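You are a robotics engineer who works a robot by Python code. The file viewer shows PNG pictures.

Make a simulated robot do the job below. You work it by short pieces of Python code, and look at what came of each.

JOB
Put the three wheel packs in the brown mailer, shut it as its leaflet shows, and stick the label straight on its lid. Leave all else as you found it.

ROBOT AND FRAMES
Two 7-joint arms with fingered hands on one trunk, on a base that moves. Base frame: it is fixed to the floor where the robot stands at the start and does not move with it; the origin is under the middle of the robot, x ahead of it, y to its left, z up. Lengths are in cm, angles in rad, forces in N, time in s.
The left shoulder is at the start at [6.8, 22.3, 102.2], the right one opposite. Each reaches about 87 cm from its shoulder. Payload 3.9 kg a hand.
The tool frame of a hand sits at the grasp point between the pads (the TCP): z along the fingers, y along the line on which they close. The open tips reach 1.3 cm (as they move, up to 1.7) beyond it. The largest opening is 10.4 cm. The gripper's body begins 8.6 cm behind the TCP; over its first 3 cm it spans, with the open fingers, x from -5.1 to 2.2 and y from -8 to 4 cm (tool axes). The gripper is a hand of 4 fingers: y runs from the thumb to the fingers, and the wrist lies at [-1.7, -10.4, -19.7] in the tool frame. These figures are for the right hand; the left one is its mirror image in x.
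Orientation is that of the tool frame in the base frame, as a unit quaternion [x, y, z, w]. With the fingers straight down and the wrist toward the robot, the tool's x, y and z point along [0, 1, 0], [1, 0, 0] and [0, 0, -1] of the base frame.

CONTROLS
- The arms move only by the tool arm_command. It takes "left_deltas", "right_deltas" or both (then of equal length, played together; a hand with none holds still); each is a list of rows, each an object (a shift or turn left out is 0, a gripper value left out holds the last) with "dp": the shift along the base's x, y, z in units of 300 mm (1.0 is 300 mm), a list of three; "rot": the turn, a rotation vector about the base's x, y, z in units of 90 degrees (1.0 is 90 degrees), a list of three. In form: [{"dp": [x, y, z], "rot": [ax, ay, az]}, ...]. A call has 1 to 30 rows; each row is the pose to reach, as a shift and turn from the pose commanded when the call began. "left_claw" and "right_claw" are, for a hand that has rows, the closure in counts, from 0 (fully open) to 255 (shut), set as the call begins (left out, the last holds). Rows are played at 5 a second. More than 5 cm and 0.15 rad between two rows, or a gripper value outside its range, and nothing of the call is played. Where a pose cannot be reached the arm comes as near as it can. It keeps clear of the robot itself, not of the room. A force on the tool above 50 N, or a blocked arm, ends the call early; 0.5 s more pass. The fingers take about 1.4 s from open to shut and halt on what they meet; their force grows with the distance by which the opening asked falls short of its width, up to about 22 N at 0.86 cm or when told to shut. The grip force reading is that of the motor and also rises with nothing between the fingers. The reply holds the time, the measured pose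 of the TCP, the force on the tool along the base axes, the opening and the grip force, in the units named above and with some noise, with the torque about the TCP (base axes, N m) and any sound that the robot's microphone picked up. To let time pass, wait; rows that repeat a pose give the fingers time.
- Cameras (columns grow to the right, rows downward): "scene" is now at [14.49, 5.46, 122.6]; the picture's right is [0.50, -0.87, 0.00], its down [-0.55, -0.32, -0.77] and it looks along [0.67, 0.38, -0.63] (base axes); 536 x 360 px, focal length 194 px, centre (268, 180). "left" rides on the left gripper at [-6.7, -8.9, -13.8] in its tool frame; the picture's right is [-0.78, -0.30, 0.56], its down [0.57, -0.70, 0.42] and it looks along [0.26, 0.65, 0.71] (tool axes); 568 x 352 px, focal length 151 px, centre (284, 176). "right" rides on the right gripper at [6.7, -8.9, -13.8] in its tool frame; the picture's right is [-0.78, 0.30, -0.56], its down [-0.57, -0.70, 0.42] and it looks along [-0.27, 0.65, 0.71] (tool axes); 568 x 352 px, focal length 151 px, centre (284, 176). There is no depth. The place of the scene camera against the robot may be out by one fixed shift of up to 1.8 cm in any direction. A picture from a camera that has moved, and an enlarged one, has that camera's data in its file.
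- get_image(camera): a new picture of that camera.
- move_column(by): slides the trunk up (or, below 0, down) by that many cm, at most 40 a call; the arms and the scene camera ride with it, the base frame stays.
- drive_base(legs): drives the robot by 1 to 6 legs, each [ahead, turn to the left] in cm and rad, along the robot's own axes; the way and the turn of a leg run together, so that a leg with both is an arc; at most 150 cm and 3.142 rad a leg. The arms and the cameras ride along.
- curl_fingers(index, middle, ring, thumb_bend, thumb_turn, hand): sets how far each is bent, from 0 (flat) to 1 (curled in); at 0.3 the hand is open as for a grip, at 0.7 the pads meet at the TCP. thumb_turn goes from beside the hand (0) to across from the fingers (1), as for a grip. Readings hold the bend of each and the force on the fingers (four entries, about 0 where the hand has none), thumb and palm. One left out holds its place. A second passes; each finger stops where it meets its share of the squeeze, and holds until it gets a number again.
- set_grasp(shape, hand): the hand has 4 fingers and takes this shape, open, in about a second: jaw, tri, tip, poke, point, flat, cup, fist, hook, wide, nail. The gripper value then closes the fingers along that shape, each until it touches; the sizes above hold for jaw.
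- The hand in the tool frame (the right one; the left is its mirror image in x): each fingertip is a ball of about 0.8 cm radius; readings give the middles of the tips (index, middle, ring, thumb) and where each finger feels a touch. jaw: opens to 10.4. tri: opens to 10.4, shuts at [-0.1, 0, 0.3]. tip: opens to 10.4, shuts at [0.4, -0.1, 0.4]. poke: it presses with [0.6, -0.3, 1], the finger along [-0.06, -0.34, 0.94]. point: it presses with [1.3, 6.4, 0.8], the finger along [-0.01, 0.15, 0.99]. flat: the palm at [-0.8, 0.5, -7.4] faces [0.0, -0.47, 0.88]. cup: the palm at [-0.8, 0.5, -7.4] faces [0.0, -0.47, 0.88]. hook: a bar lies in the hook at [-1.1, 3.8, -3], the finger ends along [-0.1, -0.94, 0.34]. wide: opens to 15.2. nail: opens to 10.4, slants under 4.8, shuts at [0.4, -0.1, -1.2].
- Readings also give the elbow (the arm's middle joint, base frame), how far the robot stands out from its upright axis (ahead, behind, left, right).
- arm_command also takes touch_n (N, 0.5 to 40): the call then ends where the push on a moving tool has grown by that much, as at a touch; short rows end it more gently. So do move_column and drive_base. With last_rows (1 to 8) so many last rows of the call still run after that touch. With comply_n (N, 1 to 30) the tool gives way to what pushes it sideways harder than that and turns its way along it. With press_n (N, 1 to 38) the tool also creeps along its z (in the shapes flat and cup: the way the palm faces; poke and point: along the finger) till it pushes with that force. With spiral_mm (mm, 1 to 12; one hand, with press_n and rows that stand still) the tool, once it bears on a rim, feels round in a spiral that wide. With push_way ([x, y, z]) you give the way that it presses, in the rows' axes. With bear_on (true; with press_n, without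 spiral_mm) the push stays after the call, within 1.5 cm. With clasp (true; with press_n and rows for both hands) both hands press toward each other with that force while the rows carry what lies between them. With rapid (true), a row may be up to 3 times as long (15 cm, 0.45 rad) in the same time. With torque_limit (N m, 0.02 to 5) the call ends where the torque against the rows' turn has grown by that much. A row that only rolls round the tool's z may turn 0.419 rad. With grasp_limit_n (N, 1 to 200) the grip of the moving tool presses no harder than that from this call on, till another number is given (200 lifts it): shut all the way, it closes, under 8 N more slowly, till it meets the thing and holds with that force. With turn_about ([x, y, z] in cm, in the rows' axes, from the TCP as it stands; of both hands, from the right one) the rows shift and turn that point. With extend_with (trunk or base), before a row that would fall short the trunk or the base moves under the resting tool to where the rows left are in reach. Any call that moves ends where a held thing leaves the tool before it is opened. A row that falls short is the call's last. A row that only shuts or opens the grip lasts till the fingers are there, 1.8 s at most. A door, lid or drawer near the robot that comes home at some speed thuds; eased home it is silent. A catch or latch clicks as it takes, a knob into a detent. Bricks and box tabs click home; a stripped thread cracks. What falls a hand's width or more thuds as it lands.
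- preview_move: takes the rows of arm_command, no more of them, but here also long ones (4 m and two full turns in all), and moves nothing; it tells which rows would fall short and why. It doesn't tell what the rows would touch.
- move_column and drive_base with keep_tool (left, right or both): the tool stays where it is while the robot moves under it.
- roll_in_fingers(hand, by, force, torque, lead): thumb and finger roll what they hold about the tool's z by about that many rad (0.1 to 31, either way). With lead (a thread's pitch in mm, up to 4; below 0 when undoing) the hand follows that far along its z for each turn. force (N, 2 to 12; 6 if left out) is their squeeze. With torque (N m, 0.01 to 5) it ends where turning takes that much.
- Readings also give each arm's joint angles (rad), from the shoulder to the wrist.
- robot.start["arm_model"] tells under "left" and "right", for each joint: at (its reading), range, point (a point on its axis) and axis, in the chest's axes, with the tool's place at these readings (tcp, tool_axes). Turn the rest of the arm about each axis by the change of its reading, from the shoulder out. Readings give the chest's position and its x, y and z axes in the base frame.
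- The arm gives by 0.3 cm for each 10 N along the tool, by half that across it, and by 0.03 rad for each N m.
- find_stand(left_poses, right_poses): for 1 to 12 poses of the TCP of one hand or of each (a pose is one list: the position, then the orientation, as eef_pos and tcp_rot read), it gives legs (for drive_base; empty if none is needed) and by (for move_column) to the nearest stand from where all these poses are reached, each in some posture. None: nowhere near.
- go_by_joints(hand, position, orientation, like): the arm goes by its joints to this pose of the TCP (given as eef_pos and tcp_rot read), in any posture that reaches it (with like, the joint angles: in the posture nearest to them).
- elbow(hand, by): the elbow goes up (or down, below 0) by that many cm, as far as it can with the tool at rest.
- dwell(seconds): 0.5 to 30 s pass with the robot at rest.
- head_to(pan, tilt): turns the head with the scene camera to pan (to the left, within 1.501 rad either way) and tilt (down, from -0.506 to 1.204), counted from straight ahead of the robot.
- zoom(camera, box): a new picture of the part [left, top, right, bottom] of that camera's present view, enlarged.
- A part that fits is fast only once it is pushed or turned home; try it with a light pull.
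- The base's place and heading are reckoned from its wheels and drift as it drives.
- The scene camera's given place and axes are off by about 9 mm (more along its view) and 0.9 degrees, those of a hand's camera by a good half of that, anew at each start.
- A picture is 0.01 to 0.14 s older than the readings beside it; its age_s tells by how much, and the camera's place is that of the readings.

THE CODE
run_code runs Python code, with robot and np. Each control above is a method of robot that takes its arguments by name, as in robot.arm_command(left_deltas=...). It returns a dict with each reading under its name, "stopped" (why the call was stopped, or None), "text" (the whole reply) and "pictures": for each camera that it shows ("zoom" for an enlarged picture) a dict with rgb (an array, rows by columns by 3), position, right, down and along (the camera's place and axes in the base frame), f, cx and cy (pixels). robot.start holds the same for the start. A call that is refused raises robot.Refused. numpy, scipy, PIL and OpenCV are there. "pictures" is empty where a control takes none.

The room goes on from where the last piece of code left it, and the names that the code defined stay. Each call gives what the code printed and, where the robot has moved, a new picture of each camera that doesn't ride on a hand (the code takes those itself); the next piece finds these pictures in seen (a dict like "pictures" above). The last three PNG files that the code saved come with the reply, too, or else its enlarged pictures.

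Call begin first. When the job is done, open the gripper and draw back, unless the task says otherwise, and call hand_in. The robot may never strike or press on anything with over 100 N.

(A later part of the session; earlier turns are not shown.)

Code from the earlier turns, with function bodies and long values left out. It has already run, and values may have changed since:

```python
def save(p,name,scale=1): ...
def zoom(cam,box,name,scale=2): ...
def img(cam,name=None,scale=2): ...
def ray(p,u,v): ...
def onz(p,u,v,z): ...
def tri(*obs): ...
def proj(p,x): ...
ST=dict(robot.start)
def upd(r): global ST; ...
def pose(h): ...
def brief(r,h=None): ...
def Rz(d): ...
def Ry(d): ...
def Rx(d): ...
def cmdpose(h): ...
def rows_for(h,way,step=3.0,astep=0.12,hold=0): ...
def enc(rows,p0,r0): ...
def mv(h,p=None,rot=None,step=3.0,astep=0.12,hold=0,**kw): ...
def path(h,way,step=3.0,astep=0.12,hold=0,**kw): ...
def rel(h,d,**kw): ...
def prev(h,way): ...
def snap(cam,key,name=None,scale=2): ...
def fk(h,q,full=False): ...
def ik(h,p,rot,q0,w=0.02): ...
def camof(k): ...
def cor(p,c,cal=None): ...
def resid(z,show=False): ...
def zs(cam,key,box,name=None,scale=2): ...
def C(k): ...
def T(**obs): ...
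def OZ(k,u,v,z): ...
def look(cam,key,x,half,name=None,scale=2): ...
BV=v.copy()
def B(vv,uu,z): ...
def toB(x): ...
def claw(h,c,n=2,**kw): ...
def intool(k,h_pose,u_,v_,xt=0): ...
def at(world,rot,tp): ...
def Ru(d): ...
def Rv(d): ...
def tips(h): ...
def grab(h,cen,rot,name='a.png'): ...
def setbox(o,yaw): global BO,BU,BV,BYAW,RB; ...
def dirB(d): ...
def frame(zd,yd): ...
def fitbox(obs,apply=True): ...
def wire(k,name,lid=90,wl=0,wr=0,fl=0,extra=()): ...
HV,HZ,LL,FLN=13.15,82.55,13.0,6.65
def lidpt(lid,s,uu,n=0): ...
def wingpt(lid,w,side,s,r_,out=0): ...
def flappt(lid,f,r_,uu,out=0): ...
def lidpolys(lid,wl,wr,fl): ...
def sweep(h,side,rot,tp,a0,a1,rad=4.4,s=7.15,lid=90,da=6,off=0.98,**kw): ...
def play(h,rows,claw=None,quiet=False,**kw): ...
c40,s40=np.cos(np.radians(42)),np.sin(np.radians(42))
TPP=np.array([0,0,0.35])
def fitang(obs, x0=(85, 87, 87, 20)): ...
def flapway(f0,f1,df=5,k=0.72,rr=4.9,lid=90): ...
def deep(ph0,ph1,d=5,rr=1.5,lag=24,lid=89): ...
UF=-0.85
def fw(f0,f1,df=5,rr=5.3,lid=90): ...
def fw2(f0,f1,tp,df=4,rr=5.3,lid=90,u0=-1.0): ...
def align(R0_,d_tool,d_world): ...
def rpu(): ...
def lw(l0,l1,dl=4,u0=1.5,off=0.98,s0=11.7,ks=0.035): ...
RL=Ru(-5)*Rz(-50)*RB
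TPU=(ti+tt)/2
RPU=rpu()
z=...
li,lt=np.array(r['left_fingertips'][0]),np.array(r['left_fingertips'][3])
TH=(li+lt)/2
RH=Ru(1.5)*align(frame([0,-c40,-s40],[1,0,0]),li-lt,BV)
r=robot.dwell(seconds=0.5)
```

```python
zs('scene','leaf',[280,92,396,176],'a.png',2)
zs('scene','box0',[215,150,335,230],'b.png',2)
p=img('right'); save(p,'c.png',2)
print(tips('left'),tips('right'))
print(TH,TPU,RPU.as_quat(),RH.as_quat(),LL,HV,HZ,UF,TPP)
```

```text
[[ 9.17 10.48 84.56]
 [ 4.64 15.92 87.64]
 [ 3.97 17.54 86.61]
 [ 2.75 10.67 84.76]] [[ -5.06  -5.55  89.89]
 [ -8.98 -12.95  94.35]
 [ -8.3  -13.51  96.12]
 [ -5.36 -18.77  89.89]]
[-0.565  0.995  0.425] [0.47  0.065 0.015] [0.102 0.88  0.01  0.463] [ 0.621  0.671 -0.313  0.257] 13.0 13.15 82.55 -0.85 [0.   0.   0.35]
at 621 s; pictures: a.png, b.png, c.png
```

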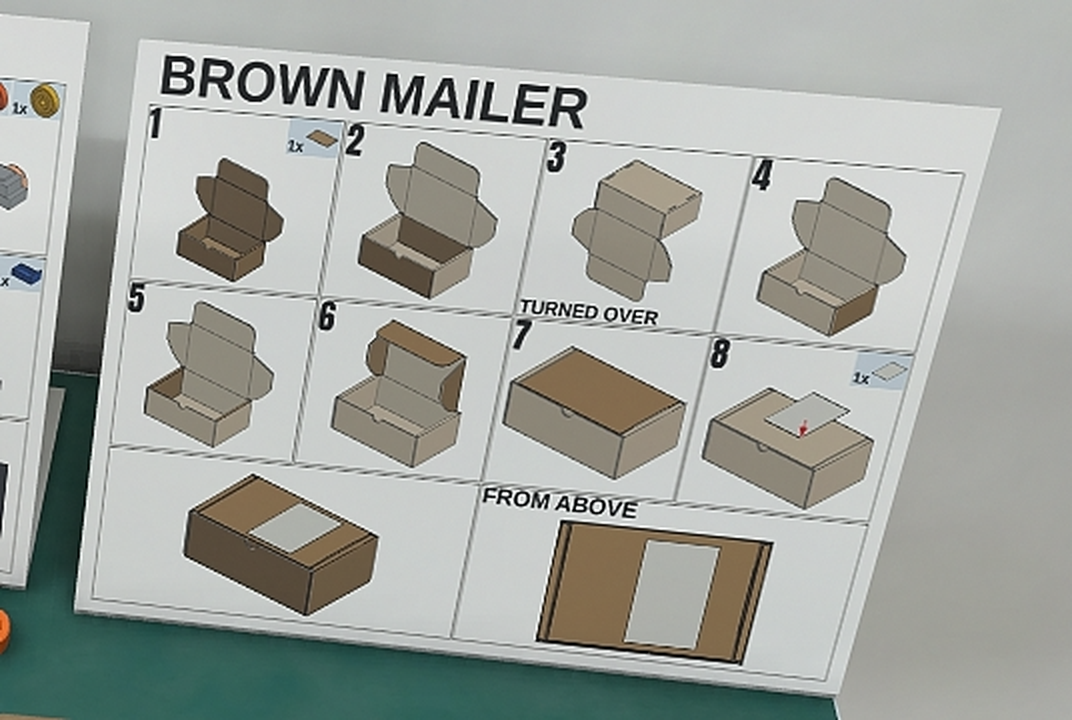

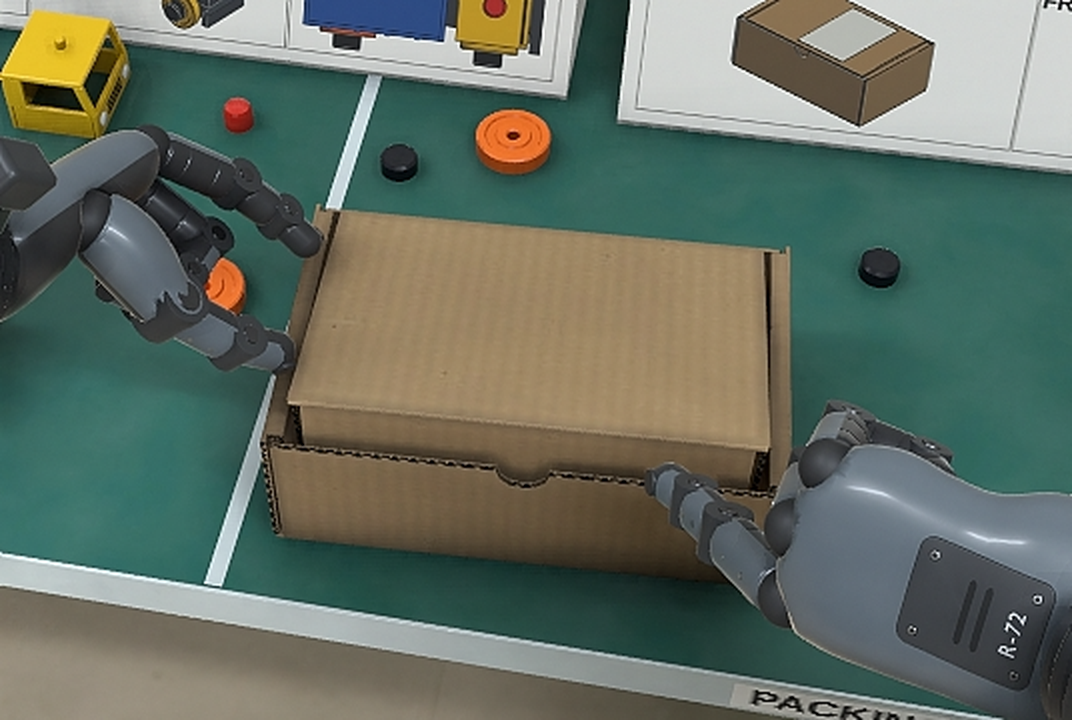

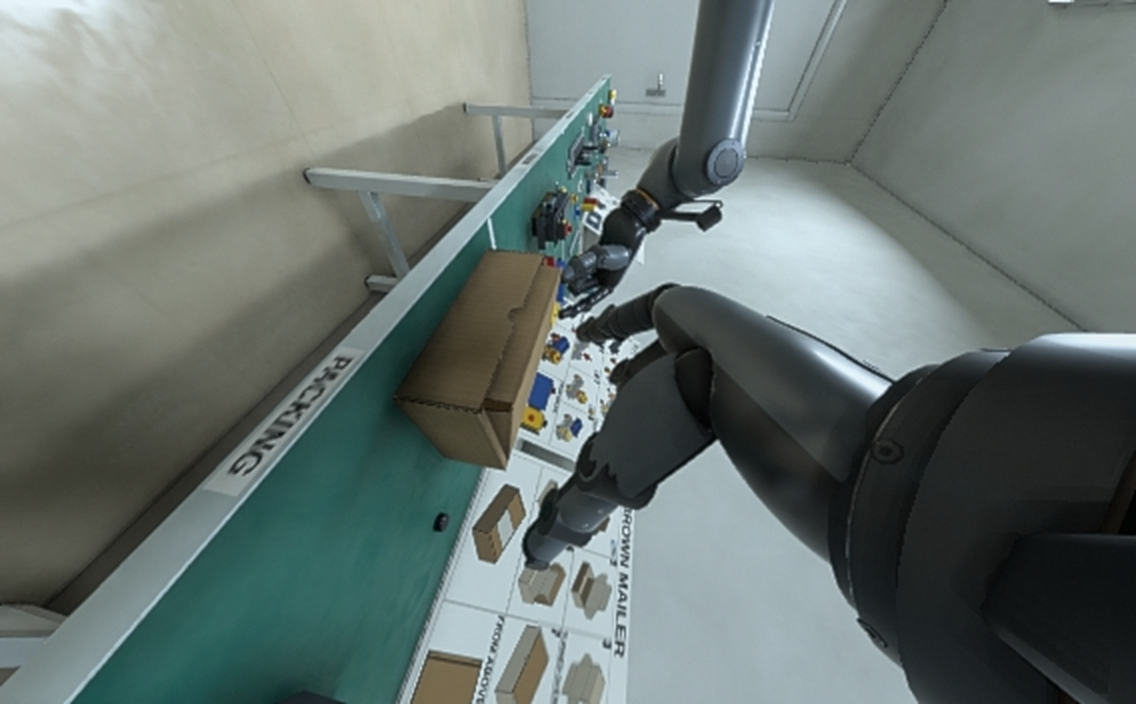

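```python
p,r_=pose('left')
t=tips('left'); print(t[[0,3]])
d=B(0,0.33,0)-B(0,0,0)
r=mv('left',p+d+np.array([0,0,-0.5]),None,step=0.5)
print(tips('left')[[0,3]],ST['left_finger forces'])
r=rel('left',[0,0,-1.2],step=0.2,touch_n=2.5)
print(tips('left')[[0,3]],ST['left_finger forces'],ST['left_touch'])
look('scene','h1',B(6,6,83),40,'a.png')
```

```text
[[ 9.17 10.48 84.56]
 [ 2.75 10.67 84.76]]
t 622.4 stopped None
  left [70.47, 53.05, 83.81] [0.618, 0.672, -0.314, 0.261] F [0.2, 0.4, -0.2] w 4.78 gf 0.1 ff [0.1, 0.0, 0.1, 0.0, 0.0, 0.0]
[[ 9.49 10.86 83.77]
 [ 3.22 10.96 83.84]] [0.1, 0.0, 0.1, 0.0, 0.0, 0.0]
t 623.9 stopped stopped in row 5 (left hand): the force on the tool changed by as much as was asked; the commanded pose now lies on the row's line, as far along as the tool got
  left [70.39, 53.21, 83.49] [0.619, 0.672, -0.313, 0.261] F [1.0, 0.2, 1.0] w 4.85 gf 0.4 ff [0.0, 0.0, 0.0, 0.0, 0.7, 0.1]
  >> left_touch: [-, -, -, [0.57, -3.14, 1.13]]
  >> stopped in row 5 (left hand): the force on the tool changed by as much as was asked; the commanded pose now lies on the row's line, as far along as the tool got
[[ 9.39 11.01 83.46]
 [ 2.93 11.08 83.55]] [0.0, 0.0, 0.0, 0.0, 0.7, 0.1] [None, None, None, [0.57, -3.14, 1.13]]
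at 624 s; pictures: scene, a.png
```

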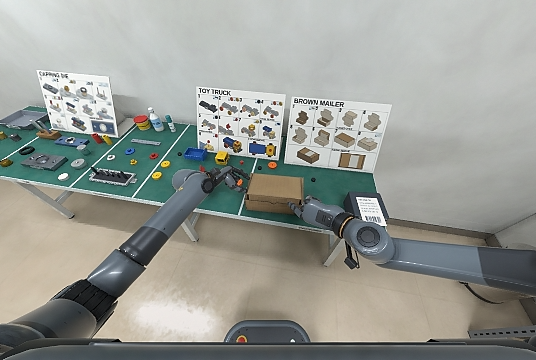

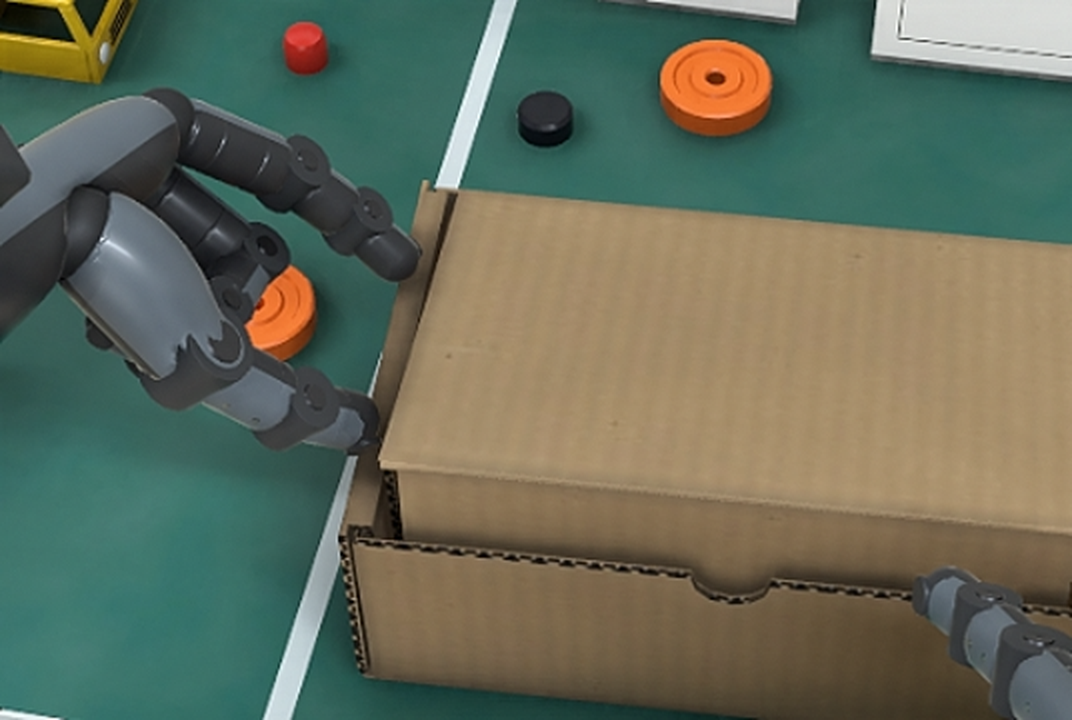

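```python
p,r_=pose('left')
print(toB(p+r_.apply(ST['left_touch'][3])))
d=B(0,-0.25,0)-B(0,0,0)
r=path('left',[(p+np.array([0,0,0.25]),r_),(p+d+np.array([0,0,0.25]),r_),(p+d,r_)],step=0.3)
print(tips('left')[[0,3]],ST['left_finger forces'],ST['left_touch'])
p,r_=pose('left')
r=play('left',[(p,r_)]*8,press_n=8,bear_on=True,push_way=[0,0,-1])
print(tips('left')[[0,3]],ST['left_finger forces'],ST['left_touch'])
p,r_=pose('left')
for t in ST['left_touch']:
    if t is not None: print(toB(p+r_.apply(t)))
look('scene','h1',B(6,6,83),40,'a.png')
```

```text
[ 2.67 10.81 82.62]
t 625.0 stopped None
  left [70.53, 52.93, 83.44] [0.62, 0.671, -0.314, 0.26] F [-1.1, 1.8, 3.5] w 4.85 gf 2.2 ff [0.0, 0.0, 0.0, 0.0, 4.3, 0.0]
  >> left_touch: [-, -, -, [0.3, -3.23, 1.22]]
[[ 9.56 10.73 83.4 ]
 [ 3.09 10.83 83.51]] [0.0, 0.0, 0.0, 0.0, 4.3, 0.0] [None, None, None, [0.3, -3.23, 1.22]]
t 627.2 stopped None
  left [70.55, 52.88, 83.5] [0.618, 0.671, -0.316, 0.261] F [1.8, -2.1, 6.2] w 5.03 gf 3.6 ff [0.1, 0.1, 0.1, 0.0, 6.4, 0.1]
  >> left_touch: [-, -, -, [0.69, -3.14, 1.05]]
[[ 9.65 10.73 83.46]
 [ 3.15 11.03 83.62]] [0.1, 0.1, 0.1, 0.0, 6.4, 0.1] [None, None, None, [0.69, -3.14, 1.05]]
[ 2.83 10.63 82.61]
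at 627 s; pictures: scene, a.png
```

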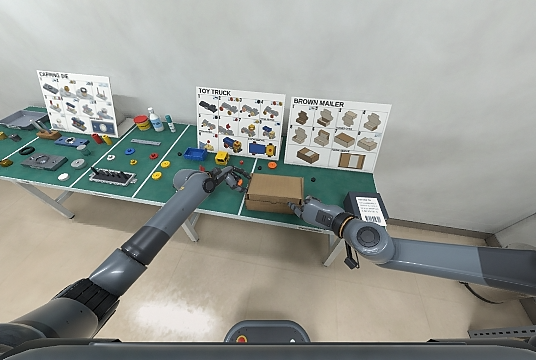

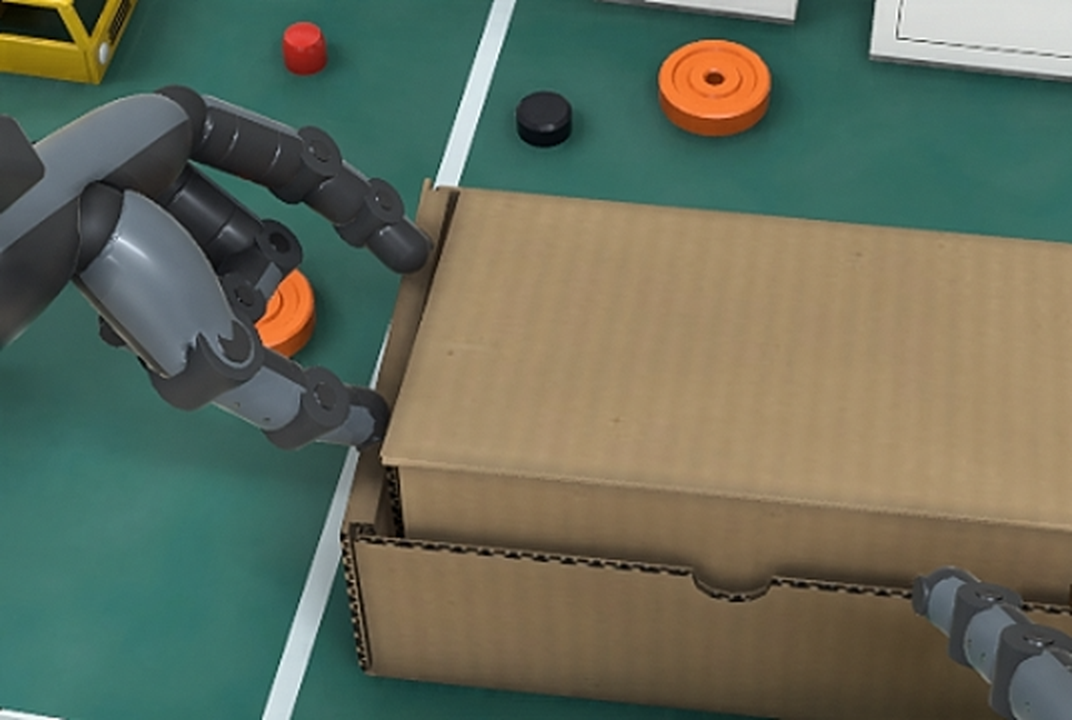

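```python
p,r_=pose('left')
th=np.array(ST['left_fingertips'][3]); w=p+r_.apply(th)
r2=Ru(3.0)*r_
d=B(0,-0.1,0)-B(0,0,0)
r=path('left',[(p+np.array([0,0,0.4]),r_),(at(w+np.array([0,0,0.4])+d,r2,th),r2),(at(w+np.array([0,0,0.15])+d,r2,th),r2)],step=0.3,astep=0.03)
print(tips('left')[[0,3]],ST['left_finger forces'],ST['left_touch'])
p,r_=pose('left')
r=play('left',[(p,r_)]*10,press_n=9,bear_on=True,push_way=[0,0,-1])
print(tips('left')[[0,3]],ST['left_finger forces'],ST['left_touch'])
p,r_=pose('left')
for t in ST['left_touch']:
    if t is not None: print(toB(p+r_.apply(t)))
look('scene','h1',B(6,6,83),40,'a.png')
```

```text
t 628.5 stopped None
  left [70.44, 52.92, 83.71] [0.615, 0.676, -0.324, 0.244] F [-1.0, 0.2, 8.5] w 4.79 gf 4.6 ff [8.3, 0.0, 0.0, 0.0, 0.0, 0.0]
  >> left_touch: [[-0.62, 3.91, 1.44], -, -, -]
[[ 9.58 10.8  83.64]
 [ 3.24 10.84 83.9 ]] [8.3, 0.0, 0.0, 0.0, 0.0, 0.0] [[-0.62, 3.91, 1.44], None, None, None]
t 630.7 stopped None
  left [70.42, 52.92, 83.7] [0.615, 0.675, -0.324, 0.246] F [0.4, 0.0, 9.2] w 4.84 gf 5.0 ff [9.0, 0.0, 0.1, 0.1, 0.0, 0.1]
  >> left_touch: [[-0.59, 3.87, 1.3], -, -, -]
[[ 9.56 10.8  83.65]
 [ 3.22 10.84 83.88]] [9.0, 0.0, 0.1, 0.1, 0.0, 0.1] [[-0.59, 3.87, 1.3], None, None, None]
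[ 9.79 10.51 82.74]
at 631 s; pictures: scene, a.png
```

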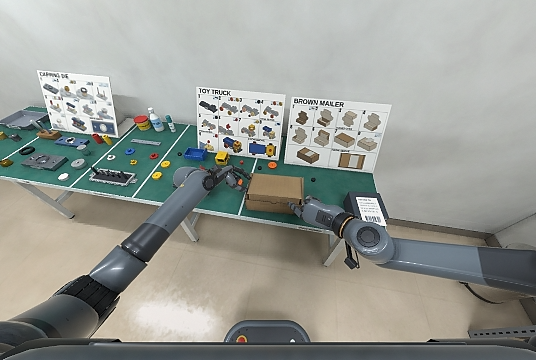

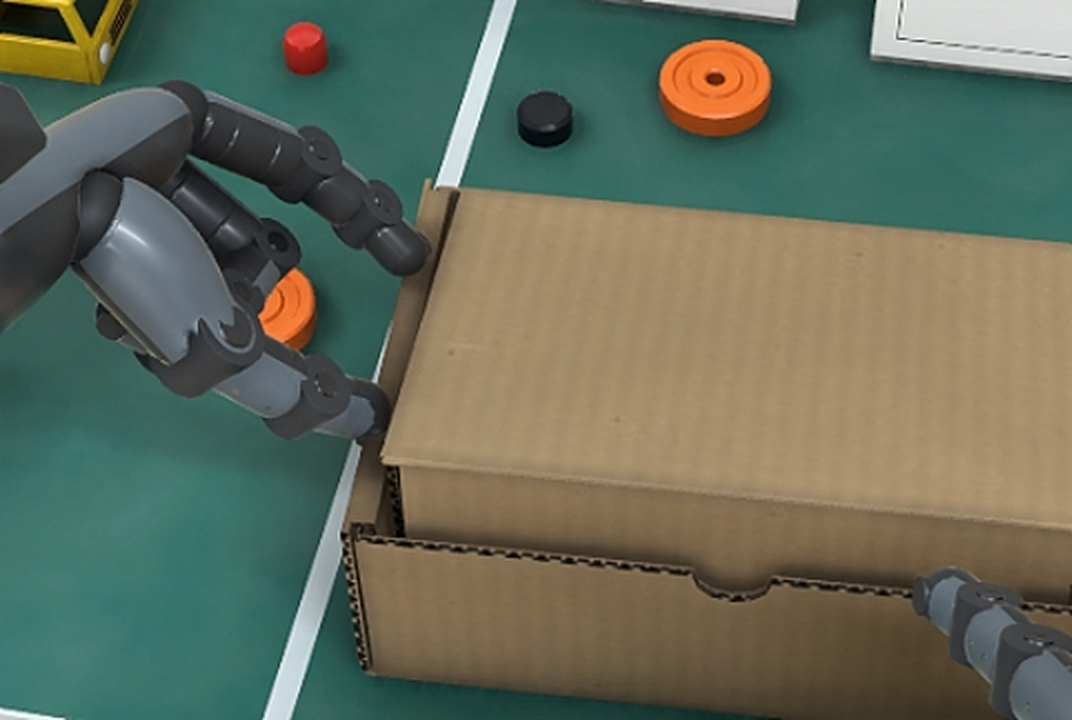

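```python
p,r_=pose('left')
ix=np.array(ST['left_fingertips'][0]); w=p+r_.apply(ix)
r2=Ru(-1.8)*r_
r=play('left',[(at(w,Ru(-0.9)*r_,ix),Ru(-0.9)*r_)]*2+[(at(w,r2,ix),r2)]*9,press_n=11,bear_on=True,push_way=[0,0,-1])
print(tips('left')[[0,3]],ST['left_finger forces'],ST['left_touch'])
p,r_=pose('left')
for t in ST['left_touch']:
    if t is not None: print(toB(p+r_.apply(t)))
look('scene','h1',B(6,0,83),40)
wire('h1','a.png',11,85,85,100)
```

```text
t 633.1 stopped None
  left [70.49, 52.76, 83.45] [0.617, 0.673, -0.319, 0.255] F [-0.4, 0.5, 9.7] w 4.79 gf 5.0 ff [7.6, 0.0, 0.0, 0.0, 3.1, 0.0]
  >> left_touch: [[-0.55, 3.88, 1.45], -, -, [0.59, -2.84, 1.24]]
[[ 9.64 10.66 83.47]
 [ 3.3  10.67 83.57]] [7.6, 0.0, 0.0, 0.0, 3.1, 0.0] [[-0.55, 3.88, 1.45], None, None, [0.59, -2.84, 1.24]]
[ 9.91 10.28 82.44]
[ 3.09 10.34 82.51]
at 633 s; pictures: scene, a.png
```

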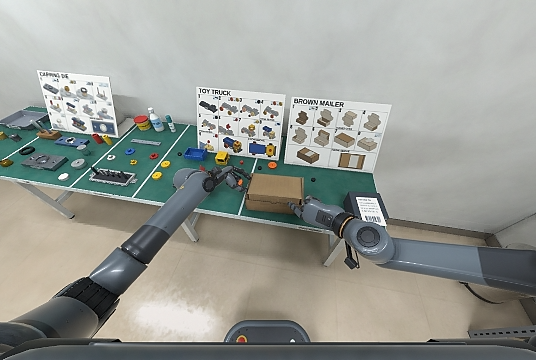

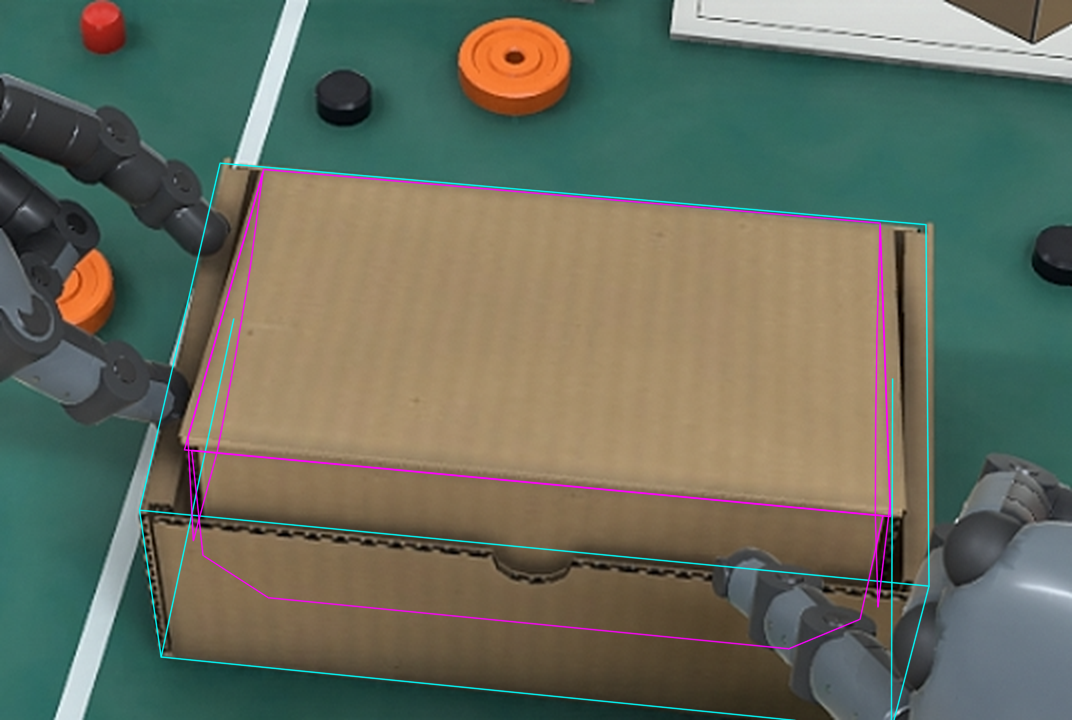

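```python
print(tips('right')[[0,3]])
t0=flappt(11,100,1.25,1.2,0.98); print(t0)
pre=t0+np.array([-1.2,0,0])
r=path('right',[(at(B(-4,1.2,85),RPU,TPU),RPU),(at(B(*pre),RPU,TPU),RPU)],step=2.0,hold=1)
print(tips('right')[[0,3]])
if not r['stopped']:
    r=mv('right',at(B(*(t0+np.array([0.4,0,0]))),RPU,TPU),RPU,step=0.2,touch_n=1.5)
    print(tips('right')[[0,3]],ST['right_touch'],ST['left_finger forces'])
look('scene','h1',B(4,0,84),40,'a.png')
look('left','h2',B(0,0,84),90,'b.png')
```

```text
[[ -5.23  -5.62  89.92]
 [ -5.59 -18.84  89.92]]
[-0.613  1.2   83.798]
t 636.3 stopped None
  right [62.25, 43.2, 84.01] [0.101, 0.88, 0.011, 0.463] F [0.6, 0.1, 0.5] w 11.69 gf 0.1 ff [0.1, 0.0, 0.1, 0.1, 0.0, 0.0]
  >> left_touch: [[-0.62, 3.97, 1.49], -, -, [0.48, -3.0, 1.21]]
[[-1.48  7.49 83.64]
 [-1.82 -5.73 83.64]]
t 638.7 stopped stopped in row 8 (right hand): the force on the tool changed by as much as was asked; the commanded pose now lies on the row's line, as far along as the tool got
  right [63.41, 43.35, 84.13] [0.102, 0.88, 0.011, 0.463] F [-1.2, -0.2, 0.2] w 11.57 gf 0.3 ff [0.6, 0.0, 0.0, 0.0, 0.5, 0.0]
  >> left_touch: [[-0.52, 3.85, 1.41], -, -, [0.53, -2.94, 1.19]]
  >> right_touch: [[0.82, 6.47, 0.64], -, -, [-0.8, -6.51, 0.5]]
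  >> stopped in row 8 (right hand): the force on the tool changed by as much as was asked; the commanded pose now lies on the row's line, as far along as the tool got
[[-0.32  7.75 83.76]
 [-0.62 -5.35 83.75]] [[0.82, 6.47, 0.64], None, None, [-0.8, -6.51, 0.5]] [8.3, 0.0, 0.0, 0.1, 2.0, 0.0]
at 639 s; pictures: scene, a.png, b.png
```

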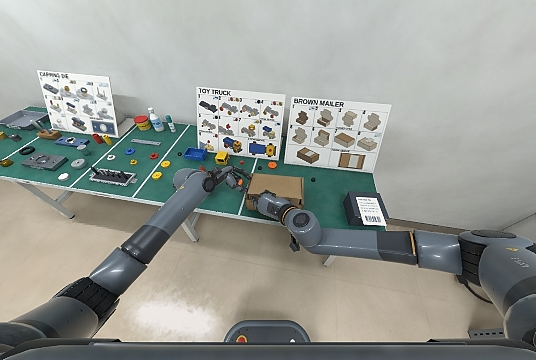

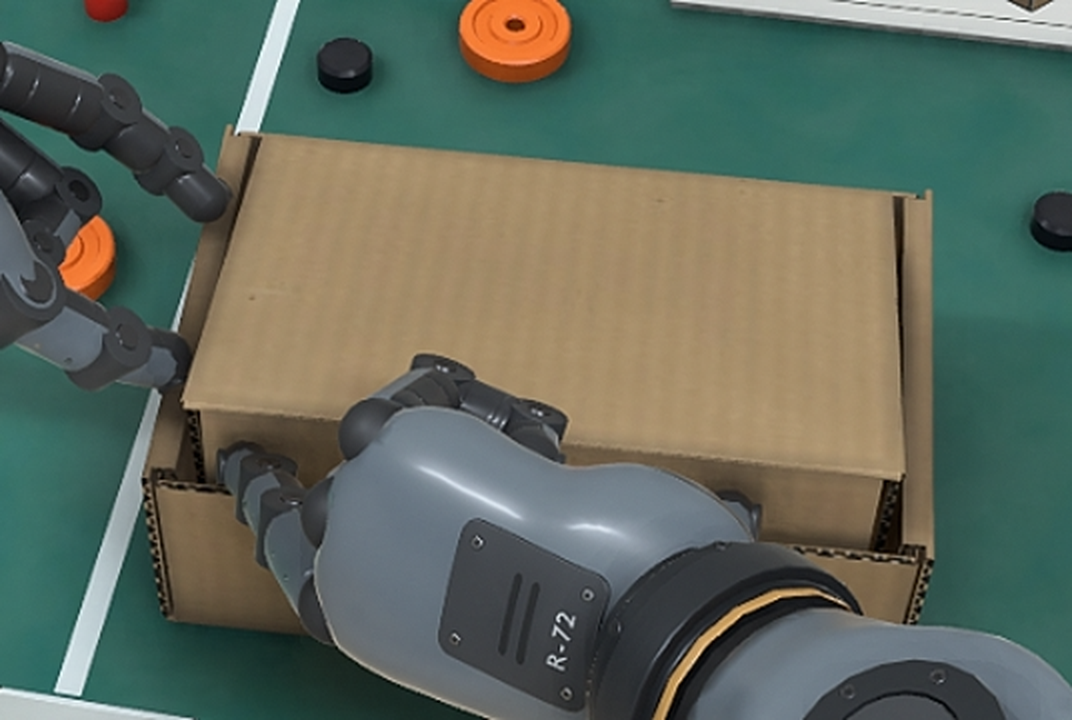

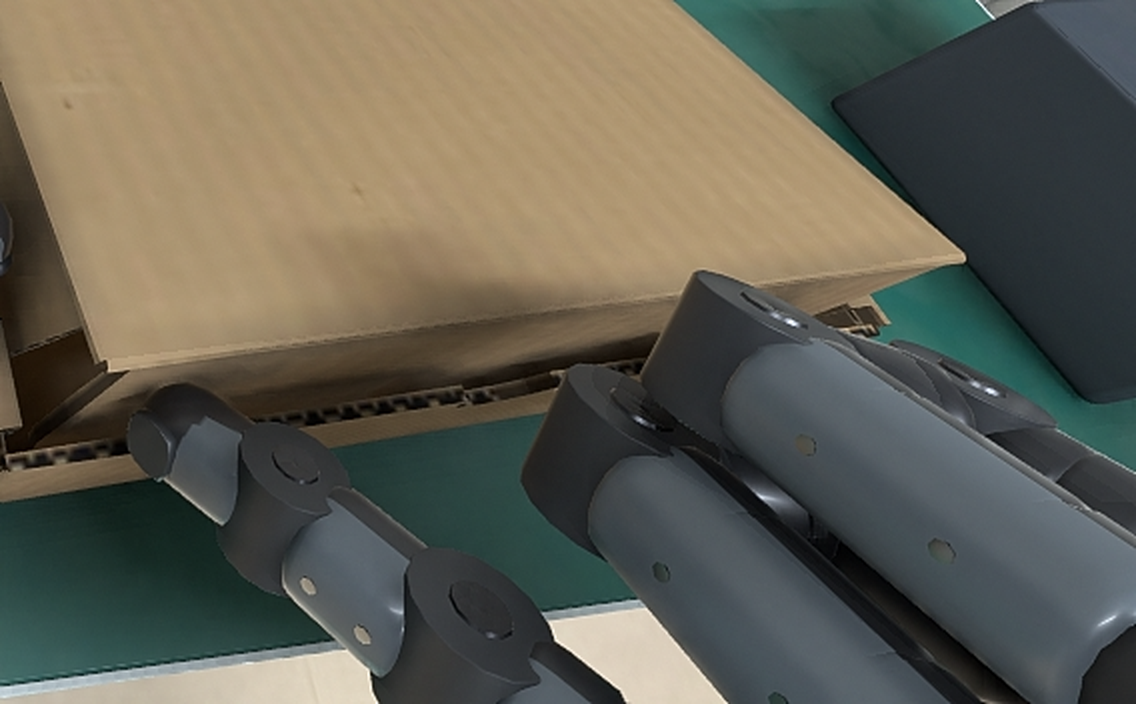

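```python
def arcrows(h,tp,dl,step=1.5,hold0=3,hold1=1,rot_frac=0.0,dr=0.0):
    p,r_=pose(h); w=toB(p+r_.apply(tp))
    rel_=w-np.array([HV,w[1],HZ]); a0=np.degrees(np.arctan2(rel_[2],-rel_[0])); R_=np.hypot(rel_[0],rel_[2])
    n=int(np.ceil(abs(dl)/step)); rows=[(p,r_)]*hold0
    for i in range(1,n+1):
        a=np.radians(a0+dl*i/n); RR=R_+dr*i/n
        rr=Ru(rot_frac*dl*i/n)*r_
        rows.append((at(B(HV-RR*np.cos(a),w[1],HZ+RR*np.sin(a)),rr,tp),rr))
    rows+= [rows[-1]]*hold1
    return rows,a0,R_
def radial(a):
    a=np.radians(a); return (B(np.cos(a),0,-np.sin(a))-B(0,0,0)).tolist()
rows,a0,R_=arcrows('right',TPU,22,hold0=5); print(a0,R_,len(rows))
r=play('right',rows,press_n=2.5,push_way=radial(a0+14))
print(tips('right')[[0,3]],ST['right_finger forces'],ST['left_finger forces'])
look('scene','h1',B(4,0,86),45,'a.png')
look('left','h2',B(2,0,86),130,'b.png')
```

```text
5.031409528996323 13.682722682273438 21
t 643.2 stopped None
  right [65.42, 43.1, 89.06] [0.102, 0.88, 0.011, 0.463] F [-0.4, 0.0, -0.2] w 11.25 gf 0.6 ff [0.3, 0.0, 0.0, 0.1, 0.4, 0.0]
  >> left_touch: [[-0.63, 3.93, 1.27], -, -, [0.39, -2.91, 1.23]]
  >> right_touch: [[1.12, 6.42, 0.72], -, -, [-0.54, -6.24, 0.72]]
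[[ 1.7   7.68 88.69]
 [ 1.55 -5.13 88.72]] [0.3, 0.0, 0.0, 0.1, 0.4, 0.0] [9.2, 0.0, 0.1, 0.1, 2.7, 0.1]
at 643 s; pictures: scene, a.png, b.png
```

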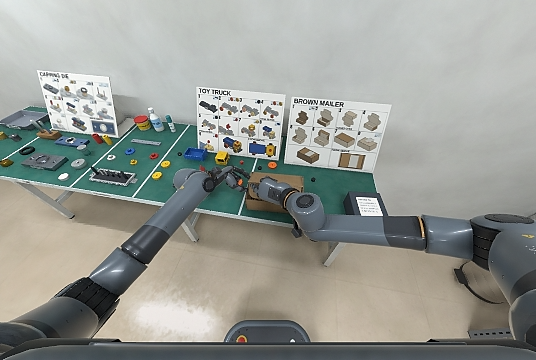

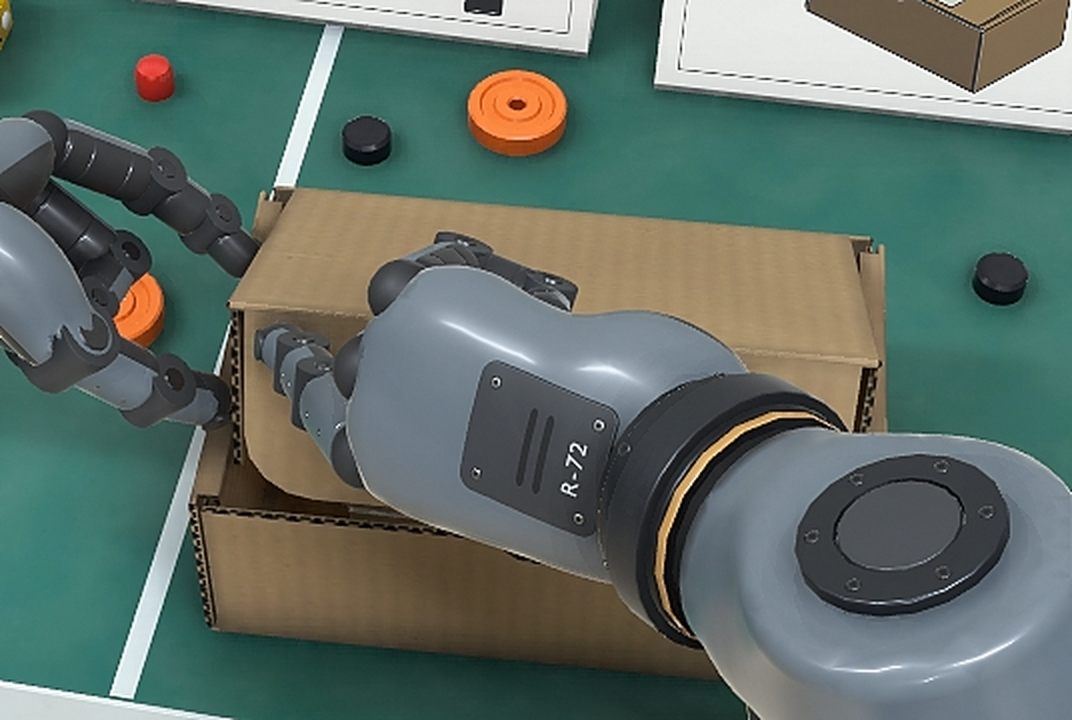

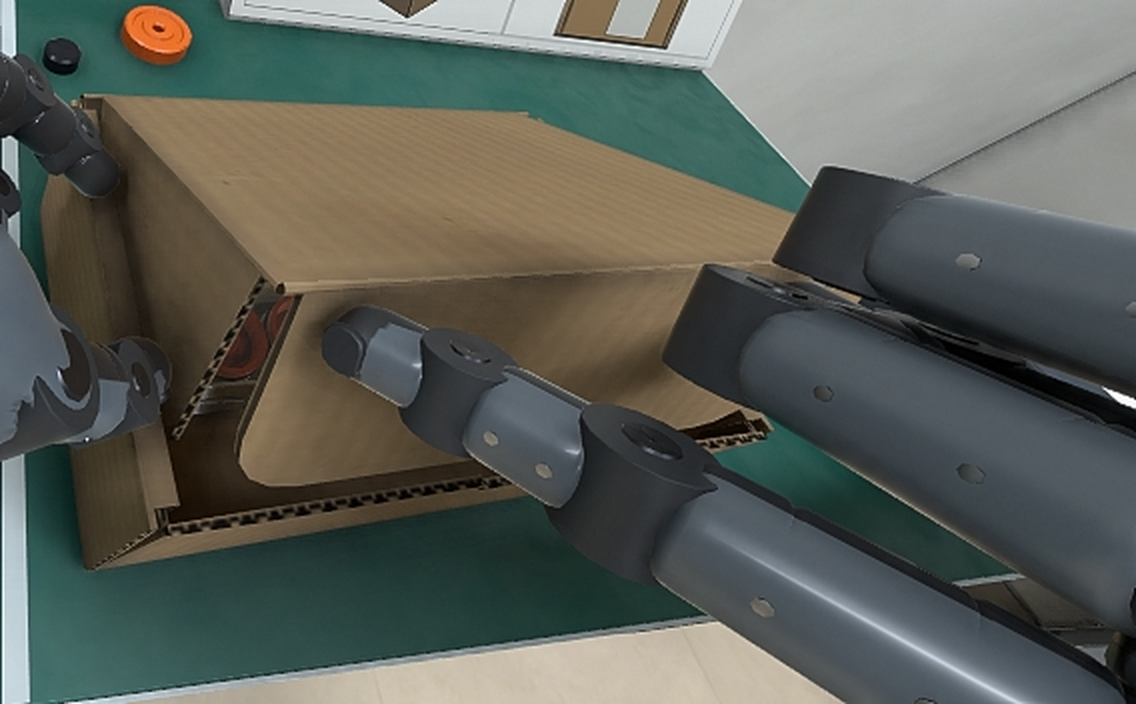

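```python
rows,a0,R_=arcrows('right',TPU,24,hold0=4,hold1=1); print(a0,R_,len(rows))
print(prev('right',[rows[-1]]))
r=play('right',rows,press_n=2.5,push_way=radial(a0+12))
print(tips('right')[[0,3]],ST['right_finger forces'],ST['left_finger forces'])
look('scene','h1',B(4,0,88),45,'a.png')
look('left','h2',B(4,0,89),150,'b.png')
```

```text
27.854135174662407 13.12009527404432 21
every row is in reach
right fingertips at the last pose, as now bent (base frame): [[69.5, 49.3, 92.8], [65.0, 42.4, 97.2], [65.6, 41.7, 99.0], [68.2, 36.6, 92.8]]
None
t 647.6 stopped None
  right [69.21, 42.77, 93.14] [0.101, 0.88, 0.011, 0.463] F [-1.2, -0.2, 1.0] w 11.34 gf 1.0 ff [0.9, 0.1, 0.1, 0.1, 1.1, 0.0]
  >> left_touch: [[-0.62, 3.89, 1.23], -, -, [0.64, -2.94, 1.14]]
  >> right_touch: [[1.41, 6.44, 0.7], -, -, [-0.35, -6.32, 0.72]]
[[ 5.41  7.77 92.87]
 [ 5.37 -5.11 92.8 ]] [0.9, 0.1, 0.1, 0.1, 1.1, 0.0] [9.3, 0.1, 0.0, 0.1, 1.9, 0.0]
at 648 s; pictures: scene, a.png, b.png
```

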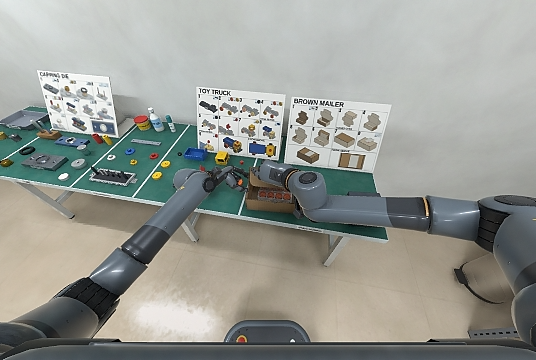

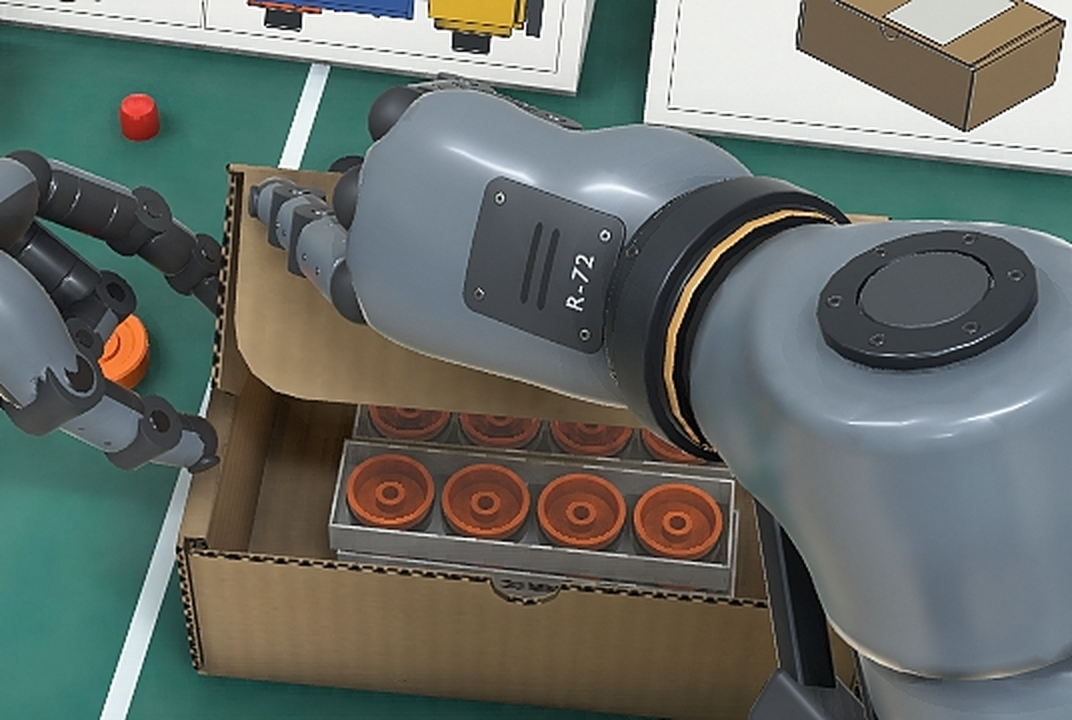

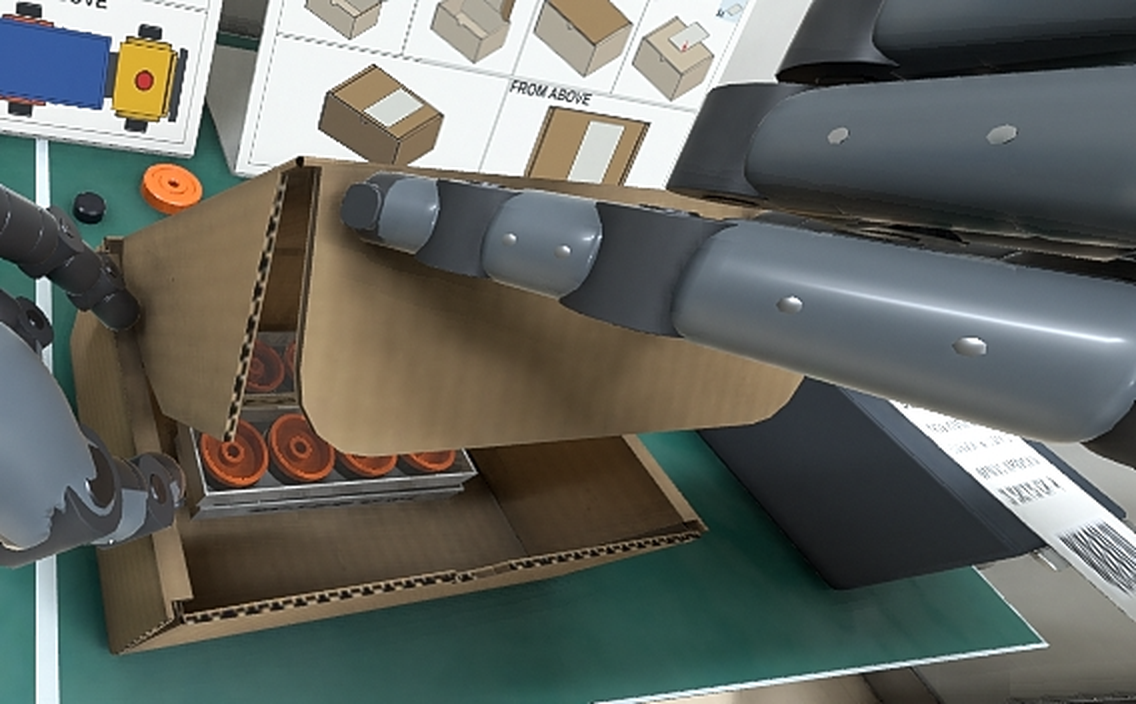

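```python
rows,a0,R_=arcrows('right',TPU,26,hold0=3,hold1=1,rot_frac=0.3); print(a0,R_,len(rows))
print(prev('right',[rows[-1]]))
r=play('right',rows,press_n=3,push_way=radial(a0+13))
print(tips('right')[[0,3]],ST['right_finger forces'],ST['left_finger forces'])
rows,a0,R_=arcrows('right',TPU,42,hold0=3,hold1=1,rot_frac=0.5); print(a0,R_,len(rows))
print(prev('right',[rows[len(rows)//2],rows[-1]]))
look('scene','h1',B(8,0,88),45,'a.png')
look('left','h2',B(8,0,89),170,'b.png')
```

```text
52.621731599241144 12.848505749697129 22
every row is in reach
right fingertips at the last pose, as now bent (base frame): [[74.9, 48.9, 95.1], [71.0, 41.8, 99.9], [71.8, 41.2, 101.6], [73.6, 36.1, 95.1]]
None
t 652.2 stopped None
  right [74.37, 42.44, 95.56] [0.104, 0.909, 0.007, 0.404] F [-1.2, -0.4, 3.8] w 11.42 gf 1.4 ff [2.1, 0.0, 0.0, 0.0, 1.7, 0.0]
  >> left_touch: [[-0.63, 3.98, 1.28], -, -, [0.66, -2.9, 1.17]]
  >> right_touch: [[1.47, 6.45, 0.57], -, -, [-0.3, -6.32, 0.68]]
[[10.55  7.91 95.29]
 [10.49 -4.97 95.29]] [2.1, 0.0, 0.0, 0.0, 1.7, 0.0] [8.9, 0.1, 0.0, 0.1, 1.9, 0.0]
78.04749251508531 12.940556402257204 32
every row is in reach
right fingertips at the last pose, as now bent (base frame): [[83.9, 48.1, 93.7], [82.0, 40.8, 99.4], [83.4, 40.1, 100.7], [82.7, 35.3, 93.7]]
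None
at 652 s; pictures: scene, a.png, b.png
```

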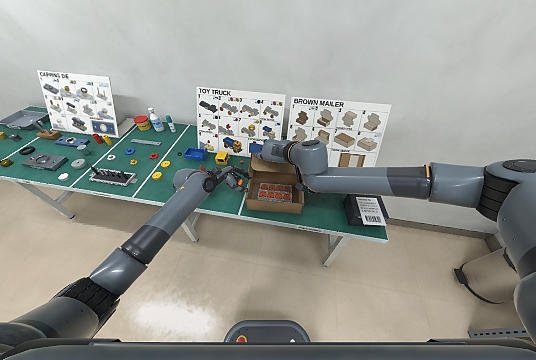

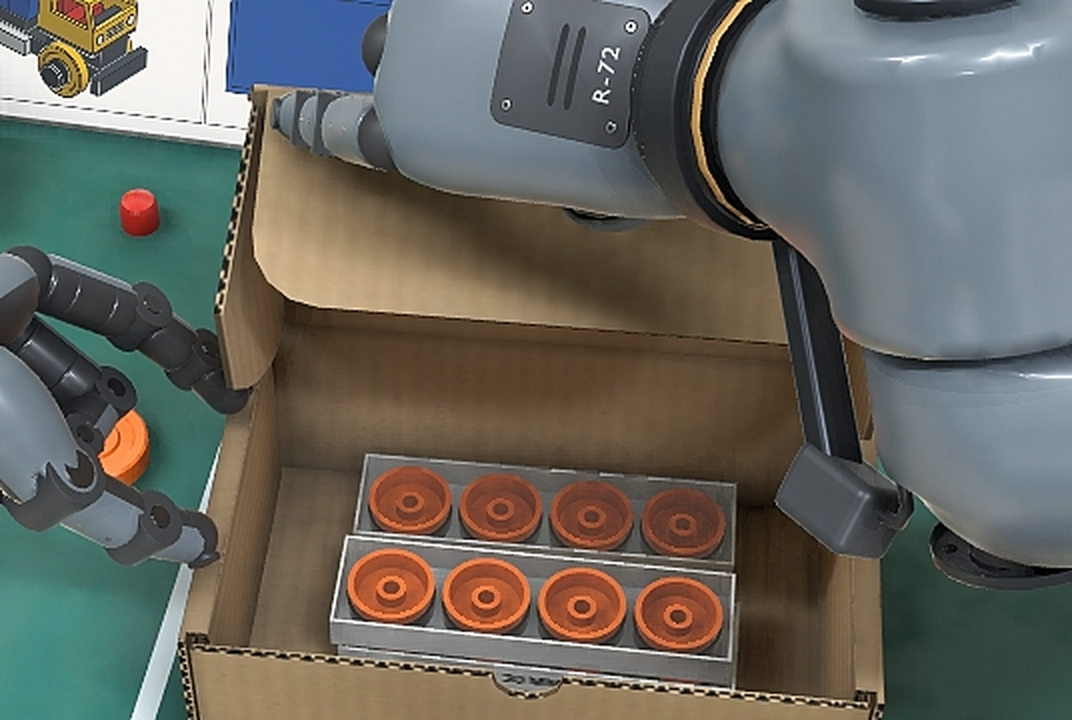

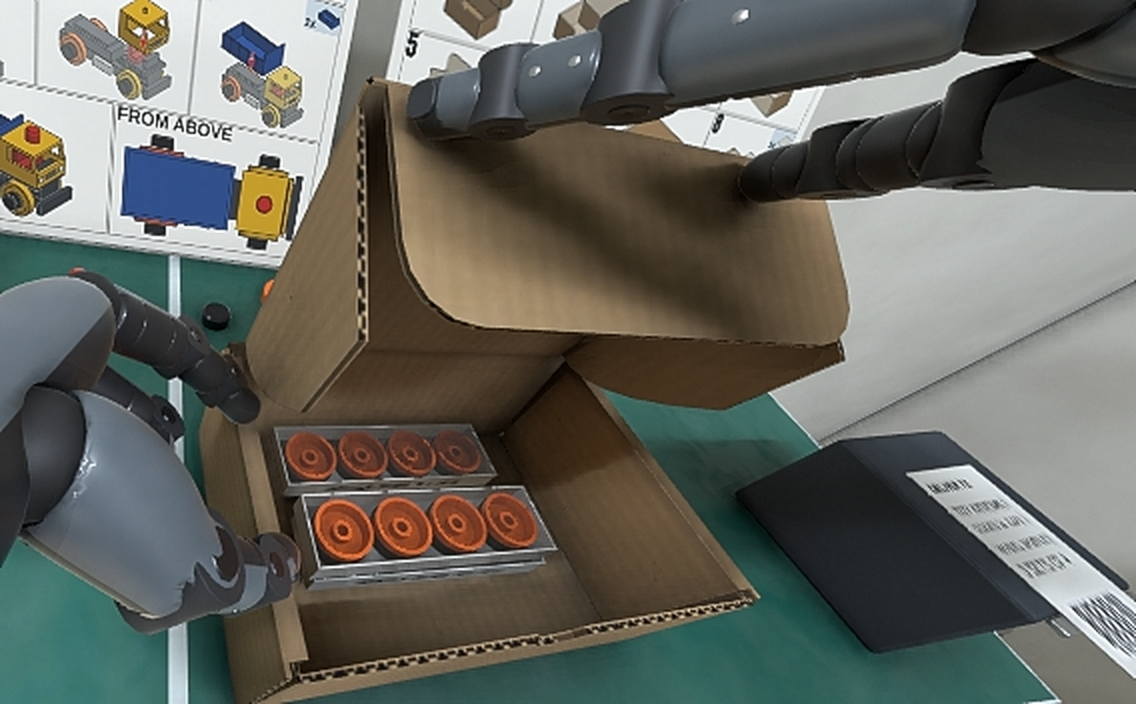

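```python
for k in range(2):
    rows,a0,R_=arcrows('right',TPU,19,hold0=1,hold1=1 if k==0 else 5,rot_frac=0.5); print(a0,R_,len(rows))
    r=play('right',rows,press_n=3,push_way=radial(a0+10))
    print(tips('right')[[0,3]],ST['right_finger forces'],ST['left_finger forces'])
    if r['stopped']: break
look('scene','h1',B(10,0,88),45,'a.png')
look('left','h2',B(12,0,89),170,'b.png')
```

```text
78.04749251508531 12.940556402257204 15
t 655.6 stopped None
  right [78.69, 41.93, 95.97] [0.109, 0.938, 0.005, 0.328] F [-0.4, 0.9, 2.6] w 11.42 gf 1.4 ff [1.4, 0.0, 0.0, 0.0, 1.5, 0.0]
  >> left_touch: [[-0.58, 4.0, 1.27], -, -, [0.61, -2.95, 1.15]]
  >> right_touch: [[1.66, 6.63, 0.6], -, -, [-0.22, -6.37, 0.61]]
[[14.81  7.98 95.67]
 [14.82 -5.06 95.82]] [1.4, 0.0, 0.0, 0.0, 1.5, 0.0] [9.3, 0.0, 0.0, 0.0, 1.9, 0.1]
97.03900285823354 13.21963690878082 19
t 659.5 stopped None
  right [83.03, 41.61, 94.87] [0.111, 0.963, 0.004, 0.246] F [0.3, 0.0, 2.6] w 11.39 gf 1.7 ff [1.0, 0.0, 0.0, 0.1, 1.9, 0.0]
  >> left_touch: [[-0.55, 4.01, 1.3], -, -, [0.64, -2.96, 1.21]]
  >> right_touch: [[1.73, 6.51, 0.47], -, -, [-0.26, -6.59, 0.58]]
[[19.1   8.06 94.63]
 [19.27 -5.01 94.71]] [1.0, 0.0, 0.0, 0.1, 1.9, 0.0] [9.2, 0.0, 0.0, 0.0, 2.0, 0.0]
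at 660 s; pictures: scene, a.png, b.png
```

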